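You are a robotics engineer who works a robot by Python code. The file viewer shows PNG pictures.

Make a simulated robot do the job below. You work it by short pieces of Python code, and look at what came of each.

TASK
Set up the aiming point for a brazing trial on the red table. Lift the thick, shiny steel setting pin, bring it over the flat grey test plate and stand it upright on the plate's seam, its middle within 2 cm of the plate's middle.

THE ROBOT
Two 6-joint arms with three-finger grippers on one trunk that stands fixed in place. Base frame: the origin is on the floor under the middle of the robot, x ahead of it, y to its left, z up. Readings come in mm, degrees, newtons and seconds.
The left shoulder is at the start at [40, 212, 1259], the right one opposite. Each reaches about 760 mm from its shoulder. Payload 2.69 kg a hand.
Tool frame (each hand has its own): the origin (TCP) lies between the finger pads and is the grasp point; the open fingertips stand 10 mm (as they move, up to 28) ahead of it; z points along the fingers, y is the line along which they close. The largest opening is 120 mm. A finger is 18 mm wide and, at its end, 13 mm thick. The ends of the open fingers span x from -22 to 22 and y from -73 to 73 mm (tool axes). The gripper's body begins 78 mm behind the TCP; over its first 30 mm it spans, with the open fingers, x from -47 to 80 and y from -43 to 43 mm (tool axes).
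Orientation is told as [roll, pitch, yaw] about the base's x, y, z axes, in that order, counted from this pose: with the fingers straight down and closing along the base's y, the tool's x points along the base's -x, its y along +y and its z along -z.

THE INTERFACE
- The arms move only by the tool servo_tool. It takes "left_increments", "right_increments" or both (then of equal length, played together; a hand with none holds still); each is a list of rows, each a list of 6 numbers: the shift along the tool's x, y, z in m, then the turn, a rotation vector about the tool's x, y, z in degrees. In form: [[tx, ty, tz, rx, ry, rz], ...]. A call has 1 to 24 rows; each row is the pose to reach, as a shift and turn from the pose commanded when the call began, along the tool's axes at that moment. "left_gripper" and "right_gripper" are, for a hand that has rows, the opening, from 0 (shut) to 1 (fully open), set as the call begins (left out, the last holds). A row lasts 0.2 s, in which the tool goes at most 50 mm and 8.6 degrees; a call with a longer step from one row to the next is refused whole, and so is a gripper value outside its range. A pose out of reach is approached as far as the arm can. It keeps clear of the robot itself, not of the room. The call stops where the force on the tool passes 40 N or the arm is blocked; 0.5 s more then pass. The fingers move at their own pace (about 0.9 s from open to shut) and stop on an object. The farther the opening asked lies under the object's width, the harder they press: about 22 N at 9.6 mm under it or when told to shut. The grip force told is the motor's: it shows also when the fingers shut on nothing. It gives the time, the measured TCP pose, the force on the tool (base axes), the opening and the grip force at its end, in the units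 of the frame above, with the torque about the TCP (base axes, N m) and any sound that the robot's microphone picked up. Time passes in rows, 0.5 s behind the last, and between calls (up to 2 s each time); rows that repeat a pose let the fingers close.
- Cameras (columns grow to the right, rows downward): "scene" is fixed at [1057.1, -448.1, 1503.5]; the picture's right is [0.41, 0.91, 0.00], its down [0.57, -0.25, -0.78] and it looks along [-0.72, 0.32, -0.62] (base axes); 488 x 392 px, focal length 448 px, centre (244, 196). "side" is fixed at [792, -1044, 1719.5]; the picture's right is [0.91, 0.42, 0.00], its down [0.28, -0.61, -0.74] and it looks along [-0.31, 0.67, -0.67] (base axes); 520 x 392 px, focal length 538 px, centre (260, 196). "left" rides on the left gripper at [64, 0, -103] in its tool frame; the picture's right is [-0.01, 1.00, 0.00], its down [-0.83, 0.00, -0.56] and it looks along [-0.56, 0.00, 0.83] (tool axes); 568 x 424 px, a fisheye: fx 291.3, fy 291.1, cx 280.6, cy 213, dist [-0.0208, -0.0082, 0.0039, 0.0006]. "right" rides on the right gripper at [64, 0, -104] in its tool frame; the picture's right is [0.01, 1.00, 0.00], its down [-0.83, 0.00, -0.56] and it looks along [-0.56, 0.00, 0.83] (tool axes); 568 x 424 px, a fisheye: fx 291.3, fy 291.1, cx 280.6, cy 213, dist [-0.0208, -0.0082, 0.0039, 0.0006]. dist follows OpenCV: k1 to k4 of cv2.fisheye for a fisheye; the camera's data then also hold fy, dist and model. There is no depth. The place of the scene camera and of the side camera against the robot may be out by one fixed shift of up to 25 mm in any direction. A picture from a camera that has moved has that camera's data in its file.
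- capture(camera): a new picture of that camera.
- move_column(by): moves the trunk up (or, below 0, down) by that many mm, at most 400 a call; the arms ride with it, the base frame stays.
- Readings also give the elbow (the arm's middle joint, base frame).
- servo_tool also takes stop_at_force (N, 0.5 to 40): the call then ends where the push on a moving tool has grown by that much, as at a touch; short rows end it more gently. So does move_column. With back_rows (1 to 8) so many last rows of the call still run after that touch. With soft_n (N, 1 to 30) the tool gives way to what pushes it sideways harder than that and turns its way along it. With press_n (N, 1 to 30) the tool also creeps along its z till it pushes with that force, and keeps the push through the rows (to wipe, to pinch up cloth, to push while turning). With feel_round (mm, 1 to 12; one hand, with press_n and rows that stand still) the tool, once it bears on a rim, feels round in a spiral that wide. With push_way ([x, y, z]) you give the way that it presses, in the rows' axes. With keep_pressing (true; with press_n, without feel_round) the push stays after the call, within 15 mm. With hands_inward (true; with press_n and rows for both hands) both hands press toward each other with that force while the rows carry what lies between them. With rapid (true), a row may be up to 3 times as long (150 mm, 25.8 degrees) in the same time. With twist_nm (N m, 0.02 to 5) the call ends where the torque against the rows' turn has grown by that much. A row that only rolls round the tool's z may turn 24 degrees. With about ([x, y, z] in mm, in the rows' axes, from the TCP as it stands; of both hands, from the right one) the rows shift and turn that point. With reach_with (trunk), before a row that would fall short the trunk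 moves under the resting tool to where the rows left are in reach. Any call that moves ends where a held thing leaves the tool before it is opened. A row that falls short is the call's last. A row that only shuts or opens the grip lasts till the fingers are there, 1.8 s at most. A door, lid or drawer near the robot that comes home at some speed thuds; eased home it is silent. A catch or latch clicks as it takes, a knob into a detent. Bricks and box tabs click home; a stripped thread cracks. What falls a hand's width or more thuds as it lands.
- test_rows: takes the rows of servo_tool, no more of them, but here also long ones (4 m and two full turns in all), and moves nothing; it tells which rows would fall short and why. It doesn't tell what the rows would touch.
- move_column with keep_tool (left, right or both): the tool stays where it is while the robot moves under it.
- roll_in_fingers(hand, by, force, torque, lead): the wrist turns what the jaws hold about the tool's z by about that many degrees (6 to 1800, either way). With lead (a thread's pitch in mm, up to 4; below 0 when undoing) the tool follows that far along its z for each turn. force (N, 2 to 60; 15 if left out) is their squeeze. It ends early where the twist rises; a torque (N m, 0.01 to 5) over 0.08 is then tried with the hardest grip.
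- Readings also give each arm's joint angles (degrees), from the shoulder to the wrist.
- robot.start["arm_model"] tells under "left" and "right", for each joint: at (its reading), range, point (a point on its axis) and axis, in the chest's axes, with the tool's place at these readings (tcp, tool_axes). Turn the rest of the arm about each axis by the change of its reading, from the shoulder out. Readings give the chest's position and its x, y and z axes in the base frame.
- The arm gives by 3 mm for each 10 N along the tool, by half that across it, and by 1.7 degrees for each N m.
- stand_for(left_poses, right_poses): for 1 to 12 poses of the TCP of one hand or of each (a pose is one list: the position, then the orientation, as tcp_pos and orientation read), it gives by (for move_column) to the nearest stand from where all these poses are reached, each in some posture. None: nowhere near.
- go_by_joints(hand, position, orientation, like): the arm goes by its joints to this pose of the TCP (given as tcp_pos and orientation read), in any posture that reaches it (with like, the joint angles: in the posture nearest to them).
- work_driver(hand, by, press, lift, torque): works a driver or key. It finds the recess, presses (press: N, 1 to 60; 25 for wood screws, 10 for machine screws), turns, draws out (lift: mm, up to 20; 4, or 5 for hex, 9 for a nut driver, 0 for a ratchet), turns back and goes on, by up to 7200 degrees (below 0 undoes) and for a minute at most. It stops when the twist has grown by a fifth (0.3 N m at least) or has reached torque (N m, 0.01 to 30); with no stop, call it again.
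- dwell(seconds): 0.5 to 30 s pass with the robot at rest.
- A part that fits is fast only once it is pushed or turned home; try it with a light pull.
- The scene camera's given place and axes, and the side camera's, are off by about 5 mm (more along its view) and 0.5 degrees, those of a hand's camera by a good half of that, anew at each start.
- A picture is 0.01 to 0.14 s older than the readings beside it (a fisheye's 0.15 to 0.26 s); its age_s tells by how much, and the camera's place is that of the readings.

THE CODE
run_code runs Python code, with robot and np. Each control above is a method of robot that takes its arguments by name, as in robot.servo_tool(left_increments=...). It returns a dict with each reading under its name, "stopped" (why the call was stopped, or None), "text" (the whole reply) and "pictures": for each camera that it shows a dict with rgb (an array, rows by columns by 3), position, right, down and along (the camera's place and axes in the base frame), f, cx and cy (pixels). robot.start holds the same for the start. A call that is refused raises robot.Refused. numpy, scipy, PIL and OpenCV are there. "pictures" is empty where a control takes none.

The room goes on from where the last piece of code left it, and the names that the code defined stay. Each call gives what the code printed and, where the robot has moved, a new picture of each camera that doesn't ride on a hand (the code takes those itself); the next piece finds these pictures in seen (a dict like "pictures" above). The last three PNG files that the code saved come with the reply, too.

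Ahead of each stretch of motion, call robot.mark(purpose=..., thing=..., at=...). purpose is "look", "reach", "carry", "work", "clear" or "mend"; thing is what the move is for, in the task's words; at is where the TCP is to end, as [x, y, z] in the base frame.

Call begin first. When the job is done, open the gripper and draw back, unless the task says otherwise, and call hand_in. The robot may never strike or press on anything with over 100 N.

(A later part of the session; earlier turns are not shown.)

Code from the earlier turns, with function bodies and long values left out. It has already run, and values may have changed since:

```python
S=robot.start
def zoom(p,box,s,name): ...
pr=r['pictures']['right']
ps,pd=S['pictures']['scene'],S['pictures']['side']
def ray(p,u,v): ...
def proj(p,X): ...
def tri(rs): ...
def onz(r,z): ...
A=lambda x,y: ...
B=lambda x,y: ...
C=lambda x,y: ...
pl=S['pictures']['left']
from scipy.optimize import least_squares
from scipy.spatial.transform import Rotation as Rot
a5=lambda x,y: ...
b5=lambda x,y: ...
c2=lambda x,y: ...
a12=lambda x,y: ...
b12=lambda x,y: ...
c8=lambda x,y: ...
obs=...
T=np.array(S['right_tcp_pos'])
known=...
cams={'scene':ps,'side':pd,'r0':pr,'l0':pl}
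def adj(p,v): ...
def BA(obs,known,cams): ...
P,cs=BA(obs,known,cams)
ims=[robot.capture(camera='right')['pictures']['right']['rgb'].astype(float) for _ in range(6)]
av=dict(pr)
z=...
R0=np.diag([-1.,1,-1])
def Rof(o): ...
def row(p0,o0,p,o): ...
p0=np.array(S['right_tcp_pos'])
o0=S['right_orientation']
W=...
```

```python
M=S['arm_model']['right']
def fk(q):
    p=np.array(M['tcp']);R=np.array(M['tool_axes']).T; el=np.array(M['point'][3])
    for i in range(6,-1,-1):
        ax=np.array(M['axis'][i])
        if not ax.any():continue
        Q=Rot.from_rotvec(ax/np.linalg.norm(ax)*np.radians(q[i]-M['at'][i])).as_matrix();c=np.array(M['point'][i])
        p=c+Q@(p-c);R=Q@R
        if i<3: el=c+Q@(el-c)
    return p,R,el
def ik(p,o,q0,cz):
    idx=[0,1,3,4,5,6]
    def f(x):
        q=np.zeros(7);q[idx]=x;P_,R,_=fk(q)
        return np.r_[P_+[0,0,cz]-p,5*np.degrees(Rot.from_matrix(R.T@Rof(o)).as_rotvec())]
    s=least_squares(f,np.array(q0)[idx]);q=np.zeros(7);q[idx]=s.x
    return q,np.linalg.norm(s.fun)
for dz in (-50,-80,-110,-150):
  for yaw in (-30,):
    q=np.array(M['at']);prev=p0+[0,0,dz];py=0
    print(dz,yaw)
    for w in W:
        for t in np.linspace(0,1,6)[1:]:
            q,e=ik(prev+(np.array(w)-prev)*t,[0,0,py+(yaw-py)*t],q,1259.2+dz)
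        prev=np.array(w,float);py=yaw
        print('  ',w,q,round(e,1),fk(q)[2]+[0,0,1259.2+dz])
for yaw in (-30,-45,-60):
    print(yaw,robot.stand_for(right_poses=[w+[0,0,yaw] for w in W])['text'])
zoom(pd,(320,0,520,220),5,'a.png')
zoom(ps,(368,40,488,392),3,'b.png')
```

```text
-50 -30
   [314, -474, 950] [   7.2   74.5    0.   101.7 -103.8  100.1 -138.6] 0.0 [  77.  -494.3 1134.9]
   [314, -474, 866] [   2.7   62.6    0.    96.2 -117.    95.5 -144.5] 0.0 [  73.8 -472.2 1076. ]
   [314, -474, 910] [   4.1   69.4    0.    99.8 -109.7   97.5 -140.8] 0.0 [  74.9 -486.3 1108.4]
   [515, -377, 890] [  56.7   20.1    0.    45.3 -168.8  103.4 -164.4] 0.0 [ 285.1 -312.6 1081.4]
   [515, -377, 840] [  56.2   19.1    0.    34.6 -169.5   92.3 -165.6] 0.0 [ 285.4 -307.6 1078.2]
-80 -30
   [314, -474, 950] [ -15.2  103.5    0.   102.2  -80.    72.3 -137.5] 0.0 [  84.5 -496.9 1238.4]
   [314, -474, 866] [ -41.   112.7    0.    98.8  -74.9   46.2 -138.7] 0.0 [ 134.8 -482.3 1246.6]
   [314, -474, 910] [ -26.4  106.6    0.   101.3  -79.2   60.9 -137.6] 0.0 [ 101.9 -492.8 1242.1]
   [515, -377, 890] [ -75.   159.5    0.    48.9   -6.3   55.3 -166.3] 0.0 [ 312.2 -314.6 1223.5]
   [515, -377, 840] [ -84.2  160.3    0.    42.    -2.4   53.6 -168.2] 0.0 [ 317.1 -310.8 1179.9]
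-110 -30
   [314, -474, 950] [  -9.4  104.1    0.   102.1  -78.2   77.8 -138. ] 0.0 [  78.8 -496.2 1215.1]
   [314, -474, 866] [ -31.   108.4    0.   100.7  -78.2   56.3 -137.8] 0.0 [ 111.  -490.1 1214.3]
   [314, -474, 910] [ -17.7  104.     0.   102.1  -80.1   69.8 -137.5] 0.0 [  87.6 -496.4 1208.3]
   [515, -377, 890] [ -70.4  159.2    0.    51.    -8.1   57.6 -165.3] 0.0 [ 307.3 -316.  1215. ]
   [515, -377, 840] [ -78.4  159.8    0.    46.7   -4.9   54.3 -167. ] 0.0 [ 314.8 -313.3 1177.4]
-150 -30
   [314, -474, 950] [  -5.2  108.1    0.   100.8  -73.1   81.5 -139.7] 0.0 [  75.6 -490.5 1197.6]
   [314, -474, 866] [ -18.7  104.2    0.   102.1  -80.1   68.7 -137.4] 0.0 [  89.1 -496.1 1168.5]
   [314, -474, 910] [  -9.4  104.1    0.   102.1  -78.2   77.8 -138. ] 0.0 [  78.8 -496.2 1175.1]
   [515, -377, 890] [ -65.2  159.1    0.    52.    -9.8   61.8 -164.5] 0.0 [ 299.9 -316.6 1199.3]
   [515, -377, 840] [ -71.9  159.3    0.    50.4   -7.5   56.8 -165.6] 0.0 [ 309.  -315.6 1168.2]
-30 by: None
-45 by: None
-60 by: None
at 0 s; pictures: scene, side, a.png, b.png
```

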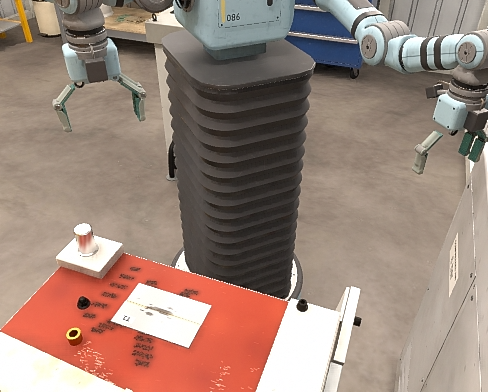

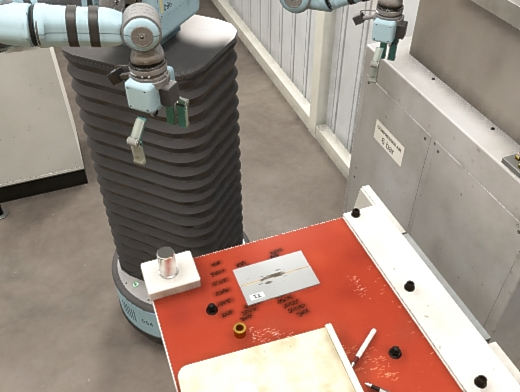

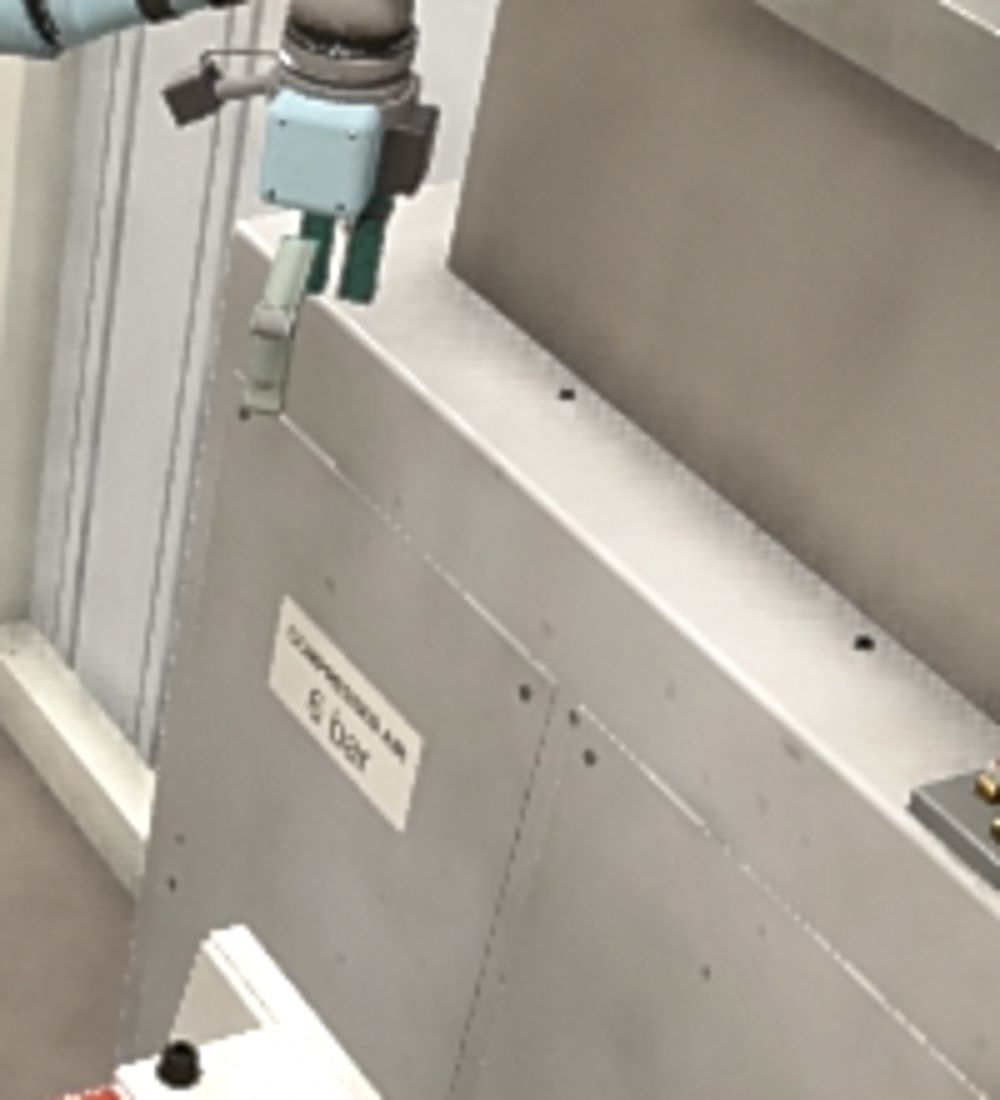

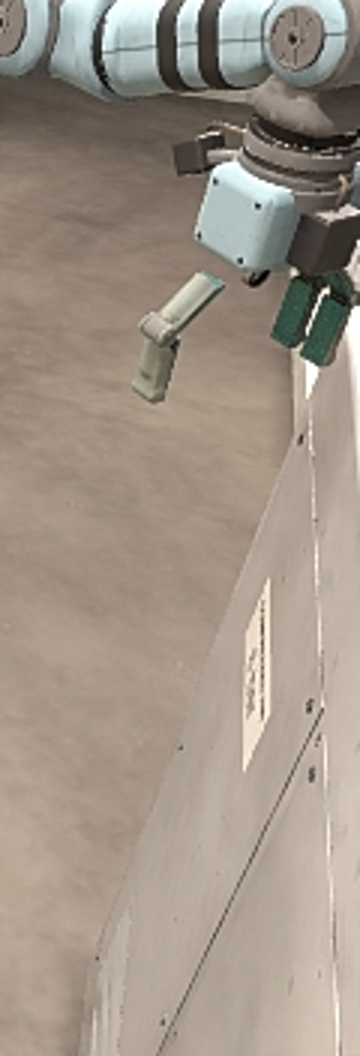

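```python
sd=lambda x,y:ray(cs['side'],320+x/5-.5,y/5-.5)
lf=lambda x,y:ray(cs['l0'],x/2-.5,y/2-.5)
print('ledge screw',tri([sd(567,394),lf(801,563)]))
print('wall corner',tri([sd(449,268),lf(1056,398)]))
print('screw',tri([sd(525,692),lf(531,470)]))
print('screw',tri([sd(244,412),lf(938,131)]))
print('sign',tri([sd(288,594),lf(790,178)]),tri([sd(423,740),lf(613,330)]))
zl=tri([sd(567,394),lf(801,563)])[0][2]
print([onz(lf(*u),zl) for u in((420,675),(700,485),(1000,250))])
for dz in (-20,-30,-40,-50,-60,-70):
    print(dz)
    q=np.array([7,74,0,102,76,-100,-34.]);prev=np.array([314,-474,950.])
    for w in W+[[515,-377,930],[470,-400,950]]:
        for t in np.linspace(0,1,6)[1:]:
            q,e=ik(prev+(np.array(w)-prev)*t,[0,0,45],q,1259.2+dz)
        prev=np.array(w,float)
        print('  ',w,q,round(e,1))
for w in W: print(w,robot.stand_for(right_poses=[w+[0,0,45]]))
print(robot.stand_for(right_poses=[w+[0,0,45] for w in W]))
```

```text
ledge screw (array([677.6, 320.1, 945. ]), [0.3, 0.3])
wall corner (array([586.6, 438.4, 944.6]), [0.5, 0.5])
screw (array([703.3, 192. , 839.3]), [0.1, 0.1])
screw (array([486.7, 406.4, 841.9]), [0.1, 0.1])
sign (array([539.6, 357.7, 753.4]), [0.9, 0.9]) (array([650.9, 245.4, 753.8]), [0.0, 0.0])
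[array([767.1, 131.3, 945. ]), array([628.8, 263.6, 945. ]), array([524.6, 371.5, 945. ])]
-20
   [314, -474, 950] [  4.7  70.8   0.  100.4  71.9 -98.  -35.1] 0.0
   [314, -474, 866] [  2.4  57.9   0.   92.8  58.1 -93.8 -42.6] 0.0
   [314, -474, 910] [  3.   64.8   0.   97.5  65.4 -96.1 -38.2] 0.0
   [515, -377, 890] [ 55.9  19.5   0.   39.9  10.9 -97.2 -60. ] 0.0
   [515, -377, 840] [ 60.4  18.2   0.   19.1   9.  -80.8 -62.4] 0.0
   [515, -377, 930] [  57.2   20.2    0.    46.7   11.2 -105.3  -59.2] 0.0
   [470, -400, 950] [  47.9   27.2    0.    67.3   20.2 -117.   -56.4] 0.0
-30
   [314, -474, 950] [  5.3  72.2   0.  100.9  73.4 -98.6 -34.5] 0.0
   [314, -474, 866] [  2.4  59.5   0.   94.   59.7 -94.4 -41.5] 0.0
   [314, -474, 910] [  3.3  66.4   0.   98.3  67.  -96.6 -37.3] 0.0
   [515, -377, 890] [ 56.   19.7   0.   42.   11.  -99.4 -59.7] 0.0
   [515, -377, 840] [ 57.9  18.5   0.   26.6   9.8 -85.9 -61.6] 0.0
   [515, -377, 930] [  57.8   20.4    0.    47.9   11.2 -107.   -59.1] 0.0
   [470, -400, 950] [  48.9   27.4    0.    67.9   20.2 -118.6  -56.4] 0.0
-40
   [314, -474, 950] [  6.2  73.4   0.  101.3  74.9 -99.3 -34. ] 0.0
   [314, -474, 866] [  2.5  61.1   0.   95.1  61.4 -95.  -40.5] 0.0
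   [314, -474, 910] [  3.7  67.9   0.   99.1  68.7 -97.  -36.5] 0.0
   [515, -377, 890] [  56.3   19.9    0.    43.8   11.1 -101.5  -59.5] 0.0
   [515, -377, 840] [ 56.8  18.8   0.   31.2  10.2 -89.4 -61. ] 0.0
   [515, -377, 930] [  58.5   20.5    0.    48.9   11.1 -108.7  -59.1] 0.0
   [470, -400, 950] [  49.9   27.5    0.    68.4   20.1 -120.1  -56.3] 0.0
-50
   [314, -474, 950] [   7.1   74.5    0.   101.7   76.2 -100.1  -33.6] 0.0
   [314, -474, 866] [  2.7  62.6   0.   96.2  63.  -95.5 -39.5] 0.0
   [314, -474, 910] [  4.1  69.4   0.   99.8  70.3 -97.5 -35.8] 0.0
   [515, -377, 890] [  56.7   20.1    0.    45.4   11.2 -103.4  -59.4] 0.0
   [515, -377, 840] [ 56.2  19.1   0.   34.7  10.5 -92.3 -60.6] 0.0
   [515, -377, 930] [  59.3   20.6    0.    49.7   11.1 -110.3  -59. ] 0.0
   [470, -400, 950] [  51.    27.7    0.    68.9   20.1 -121.6  -56.3] 0.0
-60
   [314, -474, 950] [   8.3   75.4    0.   101.9   77.4 -101.1  -33.2] 0.0
   [314, -474, 866] [  2.9  64.2   0.   97.1  64.7 -96.  -38.6] 0.0
   [314, -474, 910] [  4.7  70.8   0.  100.4  71.9 -98.  -35.1] 0.0
   [515, -377, 890] [  57.2   20.2    0.    46.7   11.2 -105.3  -59.2] 0.0
   [515, -377, 840] [ 55.9  19.3   0.   37.5  10.7 -94.9 -60.2] 0.0
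   [515, -377, 930] [  60.1   20.7    0.    50.5   10.9 -111.9  -59. ] 0.0
   [470, -400, 950] [  52.1   27.7    0.    69.2   19.9 -123.1  -56.4] 0.0
-70
   [314, -474, 950] [   9.7   76.1    0.   102.1   78.4 -102.4  -32.9] 0.0
   [314, -474, 866] [  3.2  65.8   0.   98.   66.4 -96.4 -37.7] 0.0
   [314, -474, 910] [  5.3  72.2   0.  100.9  73.4 -98.6 -34.5] 0.0
   [515, -377, 890] [  57.8   20.4    0.    47.9   11.2 -107.   -59.1] 0.0
   [515, -377, 840] [ 55.9  19.5   0.   39.9  10.9 -97.2 -60. ] 0.0
   [515, -377, 930] [  61.    20.8    0.    51.    10.8 -113.3  -59.1] 0.0
   [470, -400, 950] [  53.3   27.8    0.    69.4   19.7 -124.5  -56.5] 0.0
[314, -474, 950] {'stopped': None, 'text': 'by: 0.0', 'by': 0.0, 'pictures': {}}
[314, -474, 866] {'stopped': None, 'text': 'by: 0.0', 'by': 0.0, 'pictures': {}}
[314, -474, 910] {'stopped': None, 'text': 'by: 0.0', 'by': 0.0, 'pictures': {}}
[515, -377, 890] {'stopped': None, 'text': 'by: -100.0', 'by': -100.0, 'pictures': {}}
[515, -377, 840] {'stopped': None, 'text': 'by: None', 'by': None, 'pictures': {}}
{'stopped': None, 'text': 'by: None', 'by': None, 'pictures': {}}
at 0 s; pictures: scene, side
```

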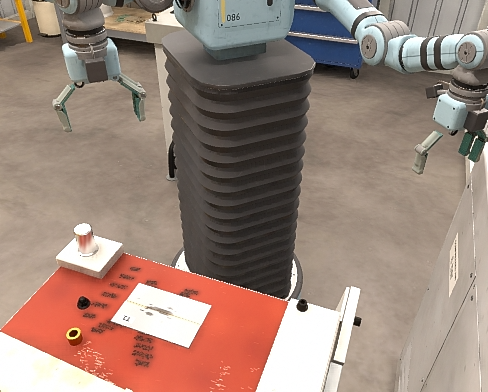

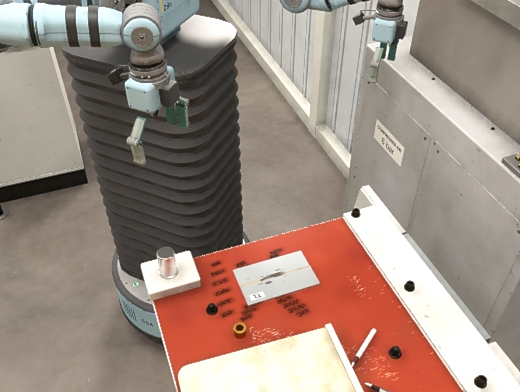

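```python
cz=1259.2-40
qa=np.array(M['at']);qb,e=ik(np.array([314,-474,965.]),[0,0,45],[7,74,0,102,76,-100,-34.],cz)
print(qb,e)
a=p0+[0,0,-40];b=np.array([314,-474,965.])
for t in np.linspace(0,1,11):
    p,R,el=fk(qa+(qb-qa)*t);p=p+[0,0,cz]
    s=np.clip((p-a)@(b-a)/((b-a)@(b-a)),0,1)
    print(p,R[:,2],round(np.linalg.norm(p-a-s*(b-a))),el+[0,0,cz])
q=qb
for t in np.linspace(0,1,11):
    w=np.array([314,-474,900.])*(1-t)+t*np.array([515,-377,885.])
    q,e=ik(w,[0,0,45],q,cz);print(w,q)
```

```text
[   7.7   75.     0.   101.8   76.8 -100.6  -33.4] 7.508727112369382e-10
[ 275.4 -383.6 1057.8] [ 0.  0. -1.] 1 [  63.1 -495.4 1295.3]
[ 315.2 -301.1 1076.5] [ 0.2  0.4 -0.9] 93 [  63.5 -498.9 1280.7]
[ 365.  -250.6 1132.1] [ 0.4  0.7 -0.6] 176 [  64.1 -501.6 1265.9]
[ 420.2 -249.1 1200.1] [ 0.6  0.8 -0.3] 243 [  65.  -503.5 1251.1]
[ 471.5 -296.7 1251.6] [ 0.8  0.6 -0. ] 289 [  66.1 -504.7 1236.1]
[ 507.8 -376.2 1263.8] [1.  0.3 0.1] 311 [  67.4 -505.  1221.2]
[ 519.8 -459.9 1228.8] [ 1.  -0.1 -0. ] 308 [  69.  -504.6 1206.3]
[ 502.8 -520.  1156.7] [ 0.9 -0.3 -0.3] 269 [  70.8 -503.4 1191.4]
[ 457.7 -539.8 1071.1] [ 0.7 -0.4 -0.6] 190 [  72.8 -501.4 1176.7]
[ 391.2 -519.  1000.2] [ 0.4 -0.2 -0.9] 96 [  75.  -498.6 1162.1]
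[ 314. -474.  965.] [ 0. -0. -1.] 0 [  77.4 -495.  1147.7]
[ 314. -474.  900.] [  3.3  66.4   0.   98.3  67.  -96.6 -37.3]
[ 334.1 -464.3  898.5] [  11.6   58.     0.    95.6   59.1 -104.5  -40.1]
[ 354.2 -454.6  897. ] [  18.    51.3    0.    92.4   52.  -109.5  -43. ]
[ 374.3 -444.9  895.5] [  23.4   45.6    0.    88.8   45.3 -112.6  -45.9]
[ 394.4 -435.2  894. ] [  28.2   40.7    0.    84.7   39.  -114.1  -48.7]
[ 414.5 -425.5  892.5] [  32.6   36.2    0.    80.1   33.2 -114.5  -51.4]
[ 434.6 -415.8  891. ] [  36.9   32.2    0.    74.9   27.8 -113.8  -53.7]
[ 454.7 -406.1  889.5] [  41.1   28.7    0.    68.9   23.  -112.1  -55.7]
[ 474.8 -396.4  888. ] [  45.5   25.4    0.    62.    18.6 -109.5  -57.3]
[ 494.9 -386.7  886.5] [  50.4   22.5    0.    53.7   14.7 -105.8  -58.6]
[ 515. -377.  885.] [  56.1   19.8    0.    42.9   11.1 -100.5  -59.6]
at 0 s; pictures: none, as the robot has not moved
```

```python
lo,hi=np.array(M['range']).T
def margin(q): return np.min(np.minimum(q-lo,hi-q)[[0,1,3,4,5,6]])
def follow(way,q,cz,n=6):
    out=[];mm=99;ee=0
    for (pa,oa),(pb,ob) in zip(way[:-1],way[1:]):
        for t in np.linspace(0,1,n+1)[1:]:
            q,e=ik(np.array(pa)*(1-t)+t*np.array(pb),np.array(oa)*(1-t)+t*np.array(ob),q,cz)
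            mm=min(mm,margin(q));ee=max(ee,e)
        out.append(q)
    return out,mm,ee
print(Rof([0,-35,0])[:,2])
import time;t0=time.time()
for dz in (0,-40):
  for al in (30,40):
    for y1,y2 in ((0,0),(-20,0),(0,25),(25,25),(-20,-20)):
        way=[(p0+[0,0,dz],[0,0,0]),([310,-474,875],[0,-al,y1]),([310,-474,910],[0,-al,y1]),([510,-377,853],[0,-al,y2])]
        out,mm,ee=follow(way,qa,1259.2+dz,4)
        print(dz,al,y1,y2,out[0],out[2],round(mm),round(ee,1))
print(time.time()-t0)
```

```text
[ 0.6  0.  -0.8]
0 30 0 0 [ -50.1   90.     0.   104.9 -145.2   18.3 -123.5] [  21.7   26.3    0.    77.5 -152.2   70.6 -185.8] -14 39.2
0 30 -20 0 [ -49.2   90.     0.   113.6 -158.8   35.7  -92.2] [  21.7   26.3    0.    77.5 -152.2   70.6 -185.8] -14 34.5
0 30 0 25 [ -50.1   90.     0.   104.9 -145.2   18.3 -123.5] [ -87.1  149.5    0.    65.7 -110.1  -24.5 -120.2] -21 39.2
0 30 25 25 [ -48.4   90.     0.    92.4  -53.6   17.5 -236.6] [ -87.1  149.5    0.    65.7   70.    24.5 -300.2] -152 41.6
0 30 -20 -20 [ -49.2   90.     0.   113.6 -158.8   35.7  -92.2] [  22.1   20.7    0.    80.2 -168.9   74.2 -163.3] -5 34.5
0 40 0 0 [ -59.5   90.     0.   104.9 -213.7   18.1  -57.6] [ -85.8  152.     0.    82.6 -214.    29.5    7.1] -52 51.9
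0 40 -20 0 [ -53.7   85.4    0.   115.8 -184.7   38.4  -74.8] [ -85.8  152.     0.    82.6 -214.    29.5    7.1] -50 44.9
0 40 0 25 [ -59.5   90.     0.   104.9 -213.7   18.1  -57.6] [ -89.8  146.6    0.    68.  -267.7   33.1   36. ] -104 51.9
0 40 25 25 [ -56.7   90.     0.    89.1   13.    17.6 -303.2] [ -89.8  146.6    0.    68.    92.3   33.1 -324. ] -171 55.5
0 40 -20 -20 [ -53.7   85.4    0.   115.8 -184.7   38.4  -74.8] [ -85.4  159.8    0.    86.  -177.9   31.7   -3. ] -26 44.9
-40 30 0 0 [ -41.8   90.     0.   107.  -130.3   27.1 -136.9] [  23.    28.6    0.    84.3 -150.9   78.  -182.8] -11 61.8
-40 30 -20 0 [ -41.6   90.     0.   117.3 -149.5   44.2  -99.7] [  23.    28.6    0.    84.3 -150.9   78.  -182.8] -11 44.8
-40 30 0 25 [ -41.8   90.     0.   107.  -130.3   27.1 -136.9] [ -78.1  147.     0.    73.2 -297.9   21.3   64. ] -134 61.8
-40 30 25 25 [ -40.3   90.     0.    90.6  -60.    27.4 -229.4] [ -78.1  147.     0.    73.2   62.1   21.3 -296. ] -135 54.5
-40 30 -20 -20 [ -41.6   90.     0.   117.3 -149.5   44.2  -99.7] [ -75.   157.6    0.    86.9 -162.6   13.6  -21.3] -11 44.8
-40 40 0 0 [ -54.4   90.     0.   107.7 -195.    19.9  -75.8] [  14.9   30.9    0.    89.9 -149.1   64.9 -180. ] -31 73.4
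-40 40 -20 0 [ -52.    90.     0.   120.8 -180.4   45.8  -74.1] [ -77.   149.1    0.    89.9 -211.    26.9    0.1] -47 51.6
-40 40 0 25 [ -54.4   90.     0.   107.7 -195.    19.9  -75.8] [  20.1   36.6    0.    76.1 -122.7   65.6 -216.6] -45 73.4
-40 40 25 25 [ -50.9   90.     0.    85.7   -5.    22.8 -284.5] [ -80.2  143.4    0.    76.1   88.    28.9 -324.5] -163 70.5
-40 40 -20 -20 [ -52.    90.     0.   120.8 -180.4   45.8  -74.1] [ -77.1  157.7    0.    93.2 -175.1   31.4   -8.7] -18 51.6
4.034899473190308
at 0 s; pictures: none, as the robot has not moved
```

```python
res=[];t0=time.time()
wrap=lambda q:(q+180)%360-180
for dz in (0,-35):
  for al in (-20,-12,10,15,20,25):
    cz=1259.2+dz;pk={};plc={}
    for y in range(-180,180,15):
        q,e=ik(np.array([314,-474,900.]),[0,al,y],[3,60,0,98,-115,96,wrap(-172-y)],cz);q=wrap(q)
        if e<.1 and margin(q)>6 and q[1]<75 and q[5]>0: pk[y]=q
        q,e=ik(np.array([515,-377,840.]),[0,al,y],[56,19,0,35,-165,90,wrap(-195-y)],cz);q=wrap(q)
        if e<.1 and margin(q)>5 and q[3]>22 and q[5]>0: plc[y]=q
    best=[]
    for y1,q1 in pk.items():
        for y2,q2 in plc.items():
            best.append((np.abs(q1-qa).sum()+np.abs(q2-q1).sum()+abs(wrap(y1))*.5+abs(wrap(y2-y1)),y1,y2,q1,q2))
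    best.sort(key=lambda r:r[0])
    print(dz,al,list(pk),list(plc))
    for r in best[:2]:print('   ',round(r[0]),*r[1:])
print(time.time()-t0)
```

```text
0 -20 [-90, -75, -60, -45, 60, 75, 90, 105] [15, 30, 45]
    613 75 45 [ -0.7  66.    0.   78.8 -93.4  83.4  92.7] [  44.    26.1    0.    39.  -143.    78.1  112.4]
    631 60 45 [-12.   73.1   0.   84.9 -86.4  68.9 109.1] [  44.    26.1    0.    39.  -143.    78.1  112.4]
0 -12 [-105, -90, -75, -60, -45, -30, 45, 60, 75, 90, 105, 120, 135] [15, 30, 45]
    639 60 45 [ -6.7  69.4   0.   89.6 -99.9  77.4 117.8] [  49.2   22.9    0.    33.2 -154.3   79.7  114.5]
    641 75 45 [  -0.7   65.3    0.    86.1 -102.8   85.4  100.7] [  49.2   22.9    0.    33.2 -154.3   79.7  114.5]
0 10 [-150, -135, -120, -105, -90, -75, -60, -45, -30, 60, 75, 90, 105, 120, 135, 150, 165] [-150, -135]
    486 -105 -135 [  -0.4   64.8    0.    87.7 -105.4   86.5  -77.5] [  50.9   22.     0.    30.7 -157.1   79.6  -65.2]
    493 -120 -135 [  -5.1   68.1    0.    90.6 -103.3   80.1  -60.5] [  50.9   22.     0.    30.7 -157.1   79.6  -65.2]
0 15 [-120, -105, -90, -75, -60, 90, 105, 120, 135] [-165, -150, -135]
    463 -105 -135 [ -1.   65.9   0.   83.6 -99.   84.2 -82.1] [  47.    24.1    0.    36.  -150.1   79.4  -66.1]
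    480 -90 -135 [   5.9   61.4    0.    79.6 -104.3   93.2  -98.6] [  47.    24.1    0.    36.  -150.1   79.4  -66.1]
0 20 [-120, -105, -90, -75, 90, 105, 120, 135] [-180, -165, -150, -135]
    448 -105 -135 [ -0.7  66.    0.   78.9 -93.4  83.4 -87.3] [  44.    26.1    0.    39.  -143.    78.1  -67.6]
    467 -105 -150 [ -0.7  66.    0.   78.9 -93.4  83.4 -87.3] [  37.4   25.9    0.    51.2 -145.2   77.7  -47.2]
0 25 [-120, -105, -90, -75, 105, 120, 135] [-180, -165, -150, -135]
    432 -105 -135 [  0.4  65.4   0.   73.6 -88.7  84.2 -92.7] [  41.5   27.9    0.    40.4 -136.    76.1  -69.7]
    452 -105 -150 [  0.4  65.4   0.   73.6 -88.7  84.2 -92.7] [  33.7   27.8    0.    54.7 -138.9   74.3  -48. ]
-35 -20 [-75, -60, 75, 90, 105] [15, 30, 45, 60]
    599 75 60 [ -3.5  73.1   0.   82.9 -86.4  82.1  95.9] [  51.    27.     0.    33.9 -143.5   85.6   96.7]
    609 75 45 [ -3.5  73.1   0.   82.9 -86.4  82.1  95.9] [  42.6   27.7    0.    49.4 -142.2   85.8  117.4]
-35 -12 [-90, -75, -60, 75, 90, 105, 120] [15, 30, 45, 60]
    619 75 60 [ -2.3  72.2   0.   89.8 -96.2  84.7 104. ] [  52.5   23.9    0.    34.9 -153.9   87.7  100.3]
    630 75 45 [ -2.3  72.2   0.   89.8 -96.2  84.7 104. ] [  47.3   24.2    0.    44.8 -153.2   88.8  118.4]
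-35 10 [-105, -90, -75, -60, 75, 90, 105, 120] [-165, -150, -135, -120]
    460 -90 -120 [   4.1   67.1    0.    88.8 -102.9   93.8  -90.5] [  53.1   23.1    0.    34.6 -156.6   88.   -79. ]
    460 -105 -120 [ -1.5  71.5   0.   91.3 -98.9  86.1 -74.2] [  53.1   23.1    0.    34.6 -156.6   88.   -79. ]
-35 15 [-105, -90, -75, 90, 105, 120] [-180, -165, -150, -135, -120]
    446 -105 -120 [ -3.   72.9   0.   87.4 -92.2  83.1 -78.9] [  51.8   25.1    0.    34.9 -150.    87.   -80.8]
    450 -90 -120 [  5.7  66.6   0.   83.5 -98.9  94.5 -95. ] [  51.8   25.1    0.    34.9 -150.    87.   -80.8]
-35 20 [-105, -90, -75, 105, 120] [-180, -165, -150, -135, -120]
    434 -105 -120 [ -3.5  73.1   0.   83.  -86.4  82.1 -84.1] [  51.    27.     0.    33.9 -143.5   85.6  -83.3]
    444 -105 -135 [ -3.5  73.1   0.   83.  -86.4  82.1 -84.1] [  42.6   27.7    0.    49.3 -142.2   85.8  -62.6]
-35 25 [-105, -90, 105, 120] [-180, -165, -150, -135, -120]
    420 -105 -120 [ -2.7  72.2   0.   78.1 -81.7  82.9 -89.4] [  50.8   28.7    0.    31.3 -137.3   83.9  -86.6]
    424 -105 -135 [ -2.7  72.2   0.   78.1 -81.7  82.9 -89.4] [  40.    29.7    0.    50.7 -135.2   83.1  -63.8]
6.944164514541626
at 0 s; pictures: none, as the robot has not moved
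```

```python
cz=1259.2
O1=[0,20,-100];O2=[0,20,-145]
G=np.array([314,-474,863.]);Tg=G-6*Rof(O1)[:,2];pre=Tg+[0,0,70]
qb,e=ik(pre,O1,[0,66,0,79,-93,83,-87.],cz);print(Tg,pre,qb,e)
for t in np.linspace(0,1,9):
    p,R,el=fk(qa+(qb-qa)*t);print(p+[0,0,cz],R[:,2],el+[0,0,cz])
Tp=np.array([515,-377,802+39.])-6*Rof(O2)[:,2]
out,mm,ee=follow([(pre,O1),(Tg,O1),(Tg+[0,0,45],O1),(Tp+[0,0,50],O2),(Tp,O2),(Tp+[-25,-15,110],O2)],qb,cz,10)
for q in out:print(q)
print(mm,ee)
```

```text
[ 313.6 -476.   868.6] [ 313.6 -476.   938.6] [  0.8  70.9   0.   81.  -89.   87.5 -89.4] 6.939701508061034e-13
[ 275.4 -383.6 1097.8] [ 0.  0. -1.] [  63.1 -495.4 1335.3]
[ 292.3 -396.  1088.4] [ 0.  0. -1.] [  64.6 -500.1 1314.1]
[ 306.  -409.6 1076.3] [ 0.   0.1 -1. ] [  65.9 -503.3 1292.6]
[ 316.4 -423.7 1061.1] [ 0.1  0.1 -1. ] [  67.  -504.8 1270.9]
[ 323.3 -437.7 1042.6] [ 0.1  0.2 -1. ] [  67.8 -504.8 1249.1]
[ 326.5 -450.6 1020.9] [ 0.1  0.2 -1. ] [  68.4 -503.2 1227.4]
[ 326.  -461.8  996.1] [ 0.1  0.3 -1. ] [  68.8 -500.  1205.9]
[ 321.7 -470.5  968.5] [ 0.1  0.3 -1. ] [  68.9 -495.2 1184.6]
[ 313.6 -476.   938.6] [ 0.1  0.3 -0.9] [  68.8 -488.9 1163.8]
[   4.5   59.     0.    71.6 -101.    87.2  -97.1]
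[  2.   66.4   0.   78.2 -93.5  87.7 -91.7]
[  38.9   28.9    0.    60.9 -142.4   89.1  -47.4]
[  38.6   26.6    0.    50.3 -143.6   79.6  -52.9]
[  37.1   36.     0.    74.9 -134.9   99.6  -40.5]
15.385578325723088 9.100629931787923e-10
at 0 s; pictures: none, as the robot has not moved
```

```python
robot.mark(purpose='reach',thing='steel setting pin',at=[float(v) for v in Tg])
r=robot.go_by_joints(hand='right',position=[float(v) for v in pre],orientation=O1,like=[float(v) for v in qb])
print(r['text'])
p1=robot.capture(camera='right')['pictures']['right']
print({a:b for a,b in p1.items() if a!='rgb'})
zoom(p1,(0,0,568,424),2,'a.png')
print(proj(p1,P['pintop']),proj(p1,P['pinbase']))
```

```text
t: 1.5
left_tcp_pos: [552.3, 213.4, 1011.7]
left_orientation: [-0.1, 0.0, 0.1]
left_contact_force: [0.9, 0.8, 0.3]
left_moment: [0.01, 0.02, -0.02]
left_opening: 120.1
left_grasp_force: 0.1
left_joint angles: [66.5, 0.0, 0.0, 45.5, 0.0, -112.1, 0.0]
left_elbow: [318.9, 210.3, 1172.0]
right_tcp_pos: [312.3, -476.6, 938.6]
right_orientation: [-0.2, 20.2, -100.2]
right_contact_force: [0.2, -0.3, -0.3]
right_moment: [-0.02, -0.01, 0.0]
right_opening: 120.0
right_grasp_force: 0.0
right_joint angles: [0.6, 71.1, 0.0, 80.9, -88.6, 87.4, -89.3]
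right_elbow: [70.4, -484.2, 1164.1]
trunk travel left (down, up): [-386.0, 111.0]
chest position: [-0.1, -0.1, 1259.2]
chest axes: [[1.0, 0.0, -0.0002], [0.0, 1.0, 0.0001], [0.0002, -0.0001, 1.0]]
{'position': array([ 317.2, -451.8, 1056.1]), 'right': array([ 1. , -0.2, -0. ]), 'down': array([-0.2, -1. ,  0.2]), 'along': array([-0. , -0.2, -1. ]), 'f': 291.3, 'cx': 280.6, 'cy': 213.0, 'fy': 291.1, 'dist': array([-0., -0.,  0.,  0.]), 'model': 'fisheye', 'age_s': 0.256}
[282.5 181.1] [282.5 173. ]
at 2 s; pictures: scene, side, a.png
```

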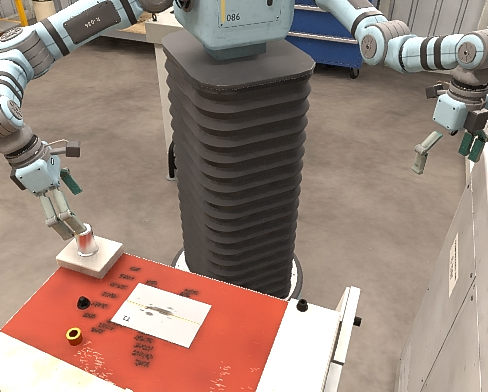

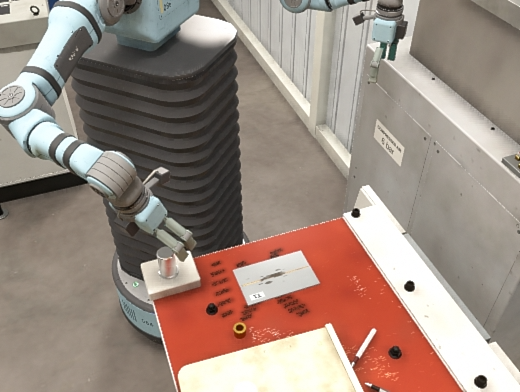

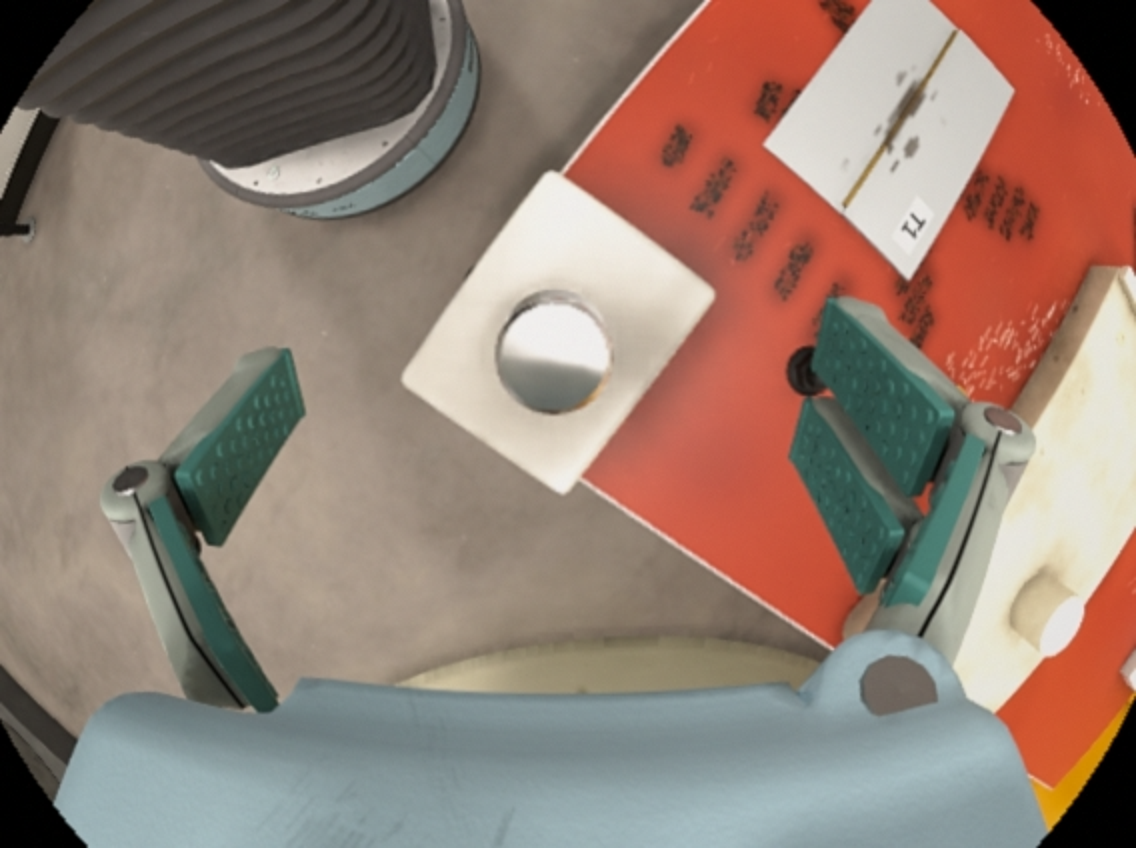

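```python
p1=robot.capture(camera='right')['pictures']['right']
zoom(p1,(190,75,370,255),6,'a.png')
zoom(p1,(370,0,520,150),7,'b.png')
zoom(pr,(220,172,345,278),8,'c.png')
print(p1['position'])
```

```text
[ 317.2 -451.8 1056.1]
at 2 s; pictures: a.png, b.png, c.png
```

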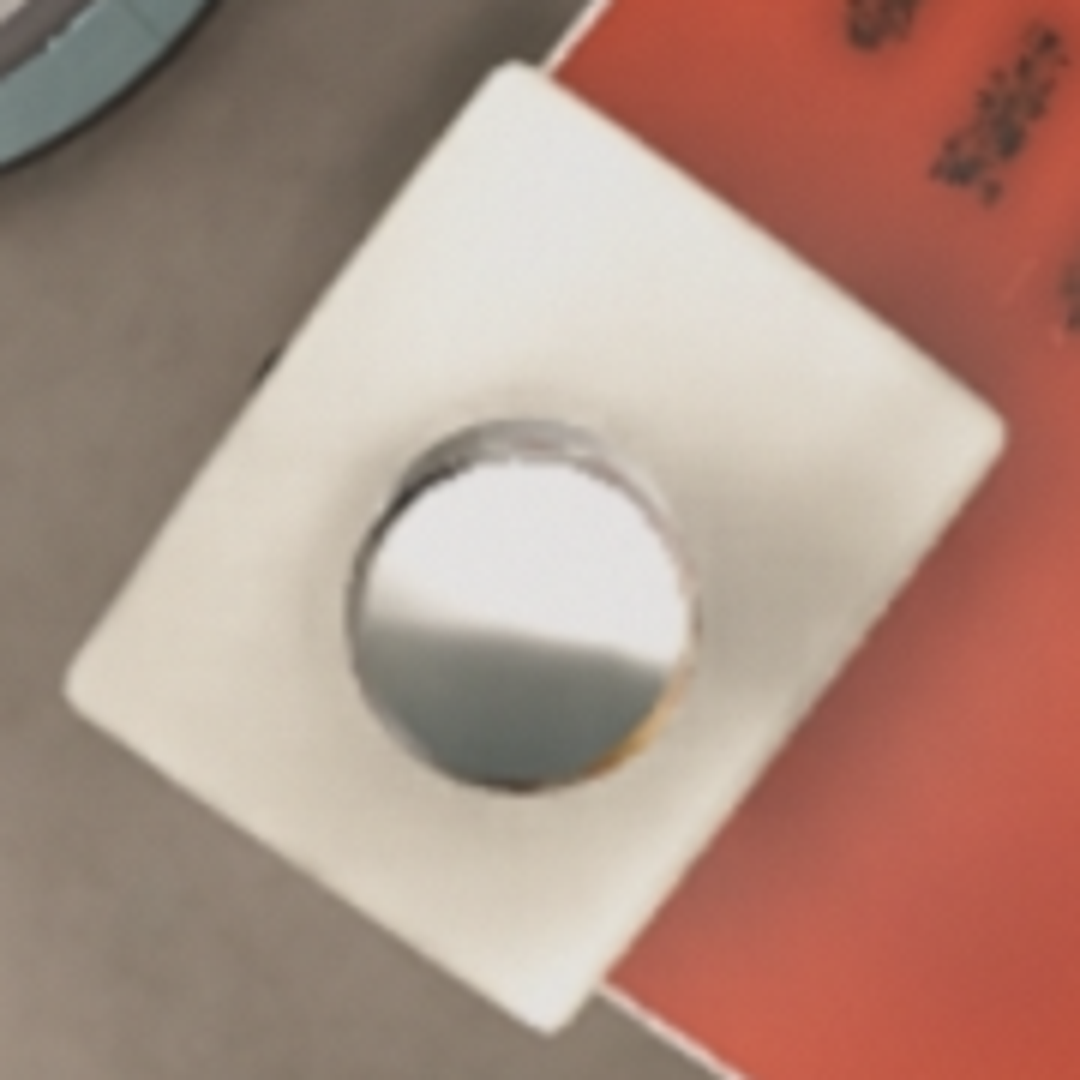

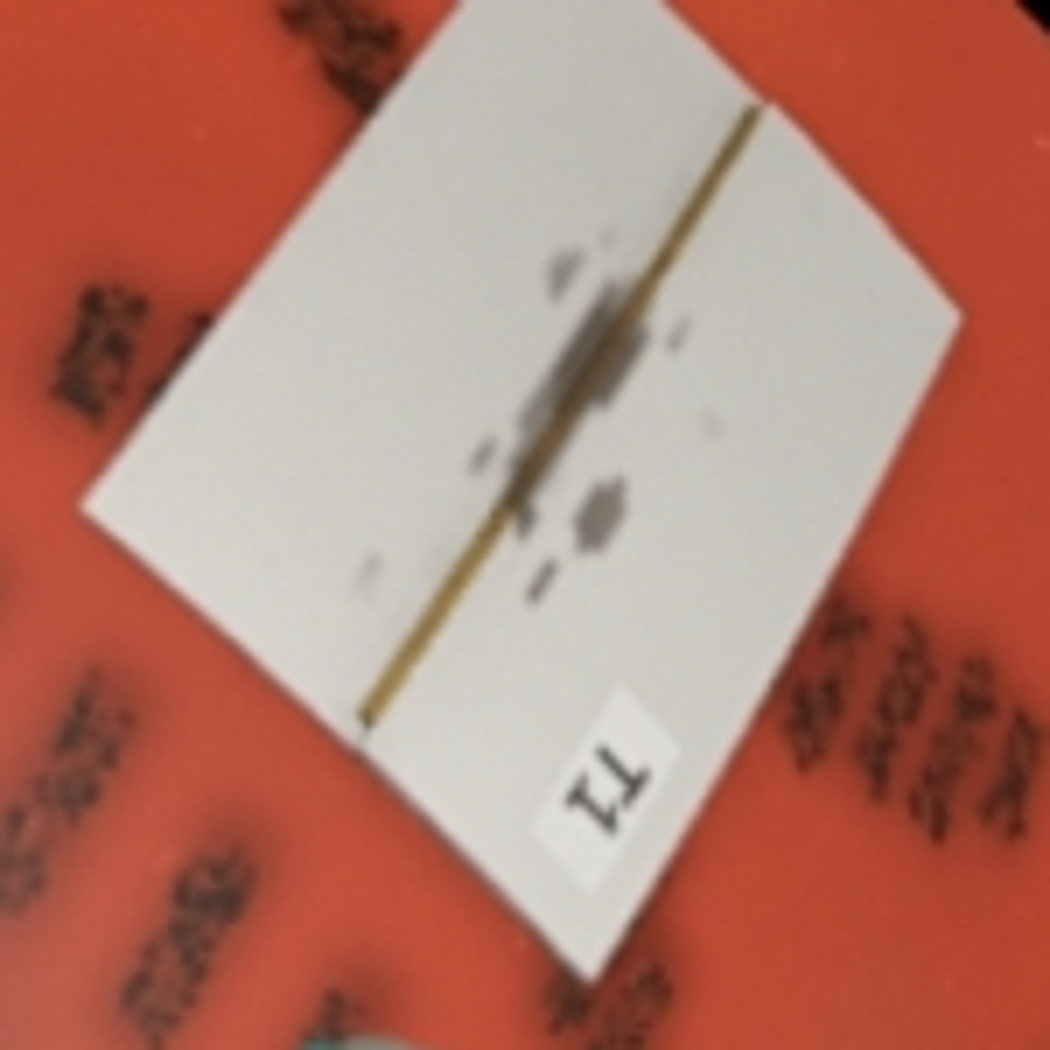

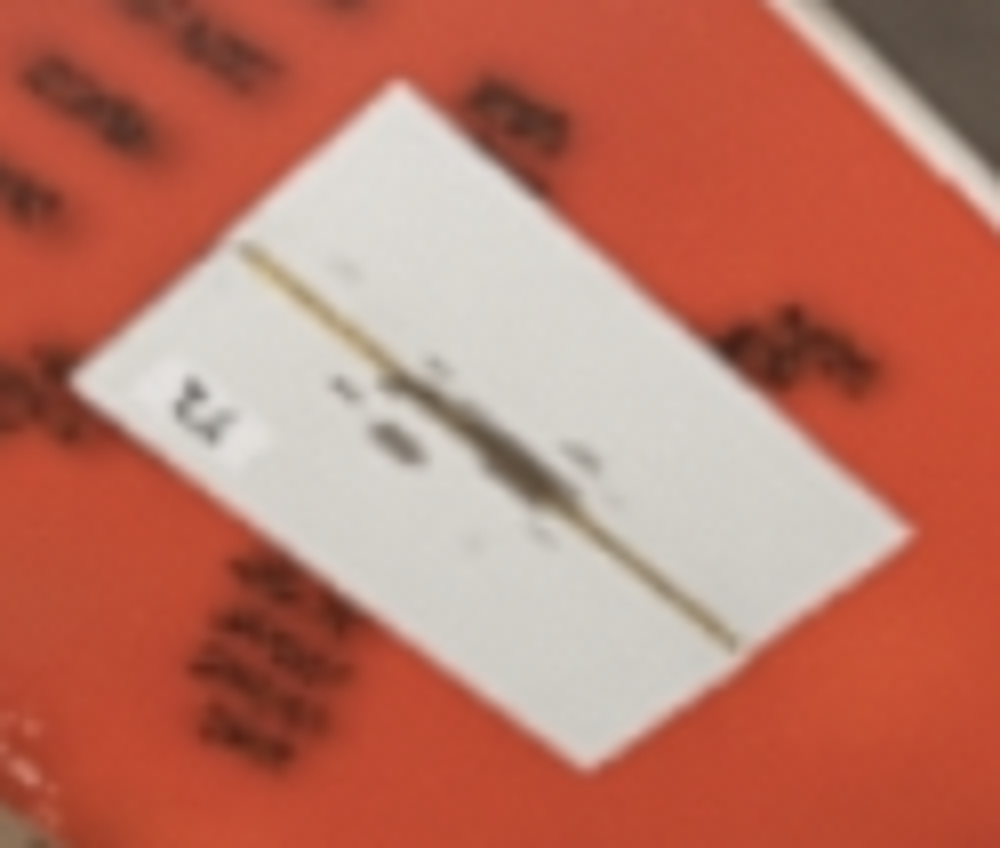

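```python
d6=lambda x,y:('r1',190+x/6-.5,75+y/6-.5)
d7=lambda x,y:('r1',370+x/7-.5,y/7-.5)
e8=lambda x,y:('r0',220+x/8-.5,172+y/8-.5)
ob={k:list(v) for k,v in obs.items()}
ob['pintop'].append(d6(524,620));ob['blk1'].append(d6(510,50));ob['blk2'].append(d6(1016,430));ob['blk3'].append(d6(554,1042));ob['blk4'].append(d6(56,692))
ob['pl1'][2]=e8(398,76);ob['pl2'][2]=e8(918,532);ob['pl3'][2]=e8(586,776);ob['pl4'][2]=e8(66,380)
ob['pl1'].append(d7(78,508));ob['pl3'].append(d7(964,318));ob['pl4'].append(d7(591,985))
ob['s1']=[e8(240,246),d7(364,722)];ob['s2']=[e8(738,648),d7(756,106)];ob['spot']=[e8(397,443),d7(601,516),a5(597,568),b5(692,312)]
cams['r1']=p1
def BA2(obs,known,cams):
    names=list(obs);grp=lambda c:{'scene':0,'side':1,'l0':2}.get(c,3)
    X0=[tri([ray(cams[c],u,v) for c,u,v in obs[n]])[0] for n in names]
    def mk(x):
        o={}
        for c,p in cams.items():
            v=x[6*grp(c):6*grp(c)+6]
            if grp(c)==3:
                Rc=np.array([p['right'],p['down'],p['along']]).T;v=np.r_[Rc@v[:3],Rc@v[3:]]
            o[c]=adj(p,v)
        return o
    def f(x):
        cs=mk(x);r=list(x[:24]/(([14]*3+[.4]*3)*2+([2]*3+[.25]*3)*2))
        for n,X in zip(names,x[24:].reshape(-1,3)):
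            for c,u,v in obs[n]: r+=list((proj(cs[c],X)-[u,v])/.6)
        for X,(c,u,v) in known: r+=list((proj(cs[c],X)-[u,v])/1.)
        return np.array(r)
    s=least_squares(f,np.r_[np.zeros(24),np.ravel(X0)],loss='soft_l1')
    print(s.x[:24].reshape(4,6));P=dict(zip(names,s.x[24:].reshape(-1,3)))
    for n in names:print(n,P[n])
    print('rms',np.sqrt(np.mean(s.fun**2)))
    return P,mk(s.x),s.x[18:24]
P,cs,mount=BA2(ob,known,cams)
print(np.mean([P['pl%d'%i] for i in(1,2,3,4)],0),(P['s1']+P['s2'])/2)
z=P['pintop'][2]
print(np.linalg.norm(onz(ray(cs['r1'],*d6(346,618)[1:]),z-1)-onz(ray(cs['r1'],*d6(703,618)[1:]),z-1)))
print(onz(ray(p1,*d6(524,620)[1:]),z))
```

```text
[[  2.3  -7.6  -5.6  -0.1  -0.   -0.5]
 [  0.8  -9.7 -20.2  -0.5   0.3  -0.2]
 [ -0.1   1.5  -1.5   0.4   0.    0.1]
 [  2.7   3.2  -0.2   0.2   0.1  -0.1]]
pintop [ 313.5 -474.6  883. ]
pinbase [ 313.  -475.9  825.5]
pl1 [ 422.7 -399.1  797.7]
pl2 [ 535.3 -285.   797.1]
pl3 [ 607.5 -357.2  800. ]
pl4 [ 492.6 -470.5  800.6]
brass [ 506.1 -534.5  817.4]
blk1 [ 322.8 -404.4  822.2]
blk2 [ 382.9 -465.9  821.6]
blk3 [ 306.  -542.   821.4]
blk4 [ 245.8 -479.9  823.3]
bolt [ 614.9 -130.5  809. ]
bolt2 [ 780.1 -294.4  807.1]
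s1 [ 460.3 -431.5  798.7]
s2 [ 575.3 -321.5  791.3]
spot [ 507.8 -400.9  801.6]
rms 0.6174022233210767
[ 514.5 -377.9  798.9] [ 517.8 -376.5  795. ]
36.04524330932774
[ 311.3 -471.5  883. ]
at 2 s; pictures: none, as the robot has not moved
```

```python
def cur(r): return np.array(r['right_tcp_pos'],float),np.array(r['right_orientation'],float)
def show(r): print('\n'.join(l for l in r['text'].split('\n') if not l.startswith(('left','chest axes','trunk'))));print('stopped',r['stopped'])
def hand(name):
    p=robot.capture(camera='right')['pictures']['right'];zoom(p,(0,0,568,424),2,name)
    Rc=np.array([p['right'],p['down'],p['along']]).T
    return adj(p,np.r_[Rc@mount[:3],Rc@mount[3:]])
G=np.array([313.3,-474.6,861.5]);Tg=G-6*Rof(O1)[:,2]
c,o=cur(r)
rows=[row(c,o,c+(Tg-c)*t,o+(np.array(O1)-o)*t) for t in (.15,.42,.7,.9,1)]
robot.mark(purpose='reach',thing='steel setting pin',at=[float(v) for v in Tg])
r=robot.servo_tool(right_increments=rows,right_gripper=0.55)
show(r);print(Tg)
p2=hand('a.png')
print(proj(p2,P['pintop'])*2+1)
zoom(robot.capture(camera='scene')['pictures']['scene'],(10,170,140,300),7,'b.png')
```

```text
t: 3.0
right_tcp_pos: [316.1, -475.5, 867.0]
right_orientation: [0.2, 19.7, -100.0]
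right_contact_force: [0.5, 0.7, 0.0]
right_moment: [0.01, 0.02, 0.01]
right_opening: 66.5
right_grasp_force: 0.1
right_joint angles: [4.7, 58.7, 0.0, 72.0, -101.7, 87.3, -96.7]
right_elbow: [80.0, -464.2, 1108.3]
right joints allow a turn about the tool's z of: [270.0, -70.0]
chest position: [-0.1, -0.2, 1259.2]
stopped None
[ 312.9 -476.6  867.1]
[538.2 407.3]
at 3 s; pictures: scene, side, a.png, b.png
```

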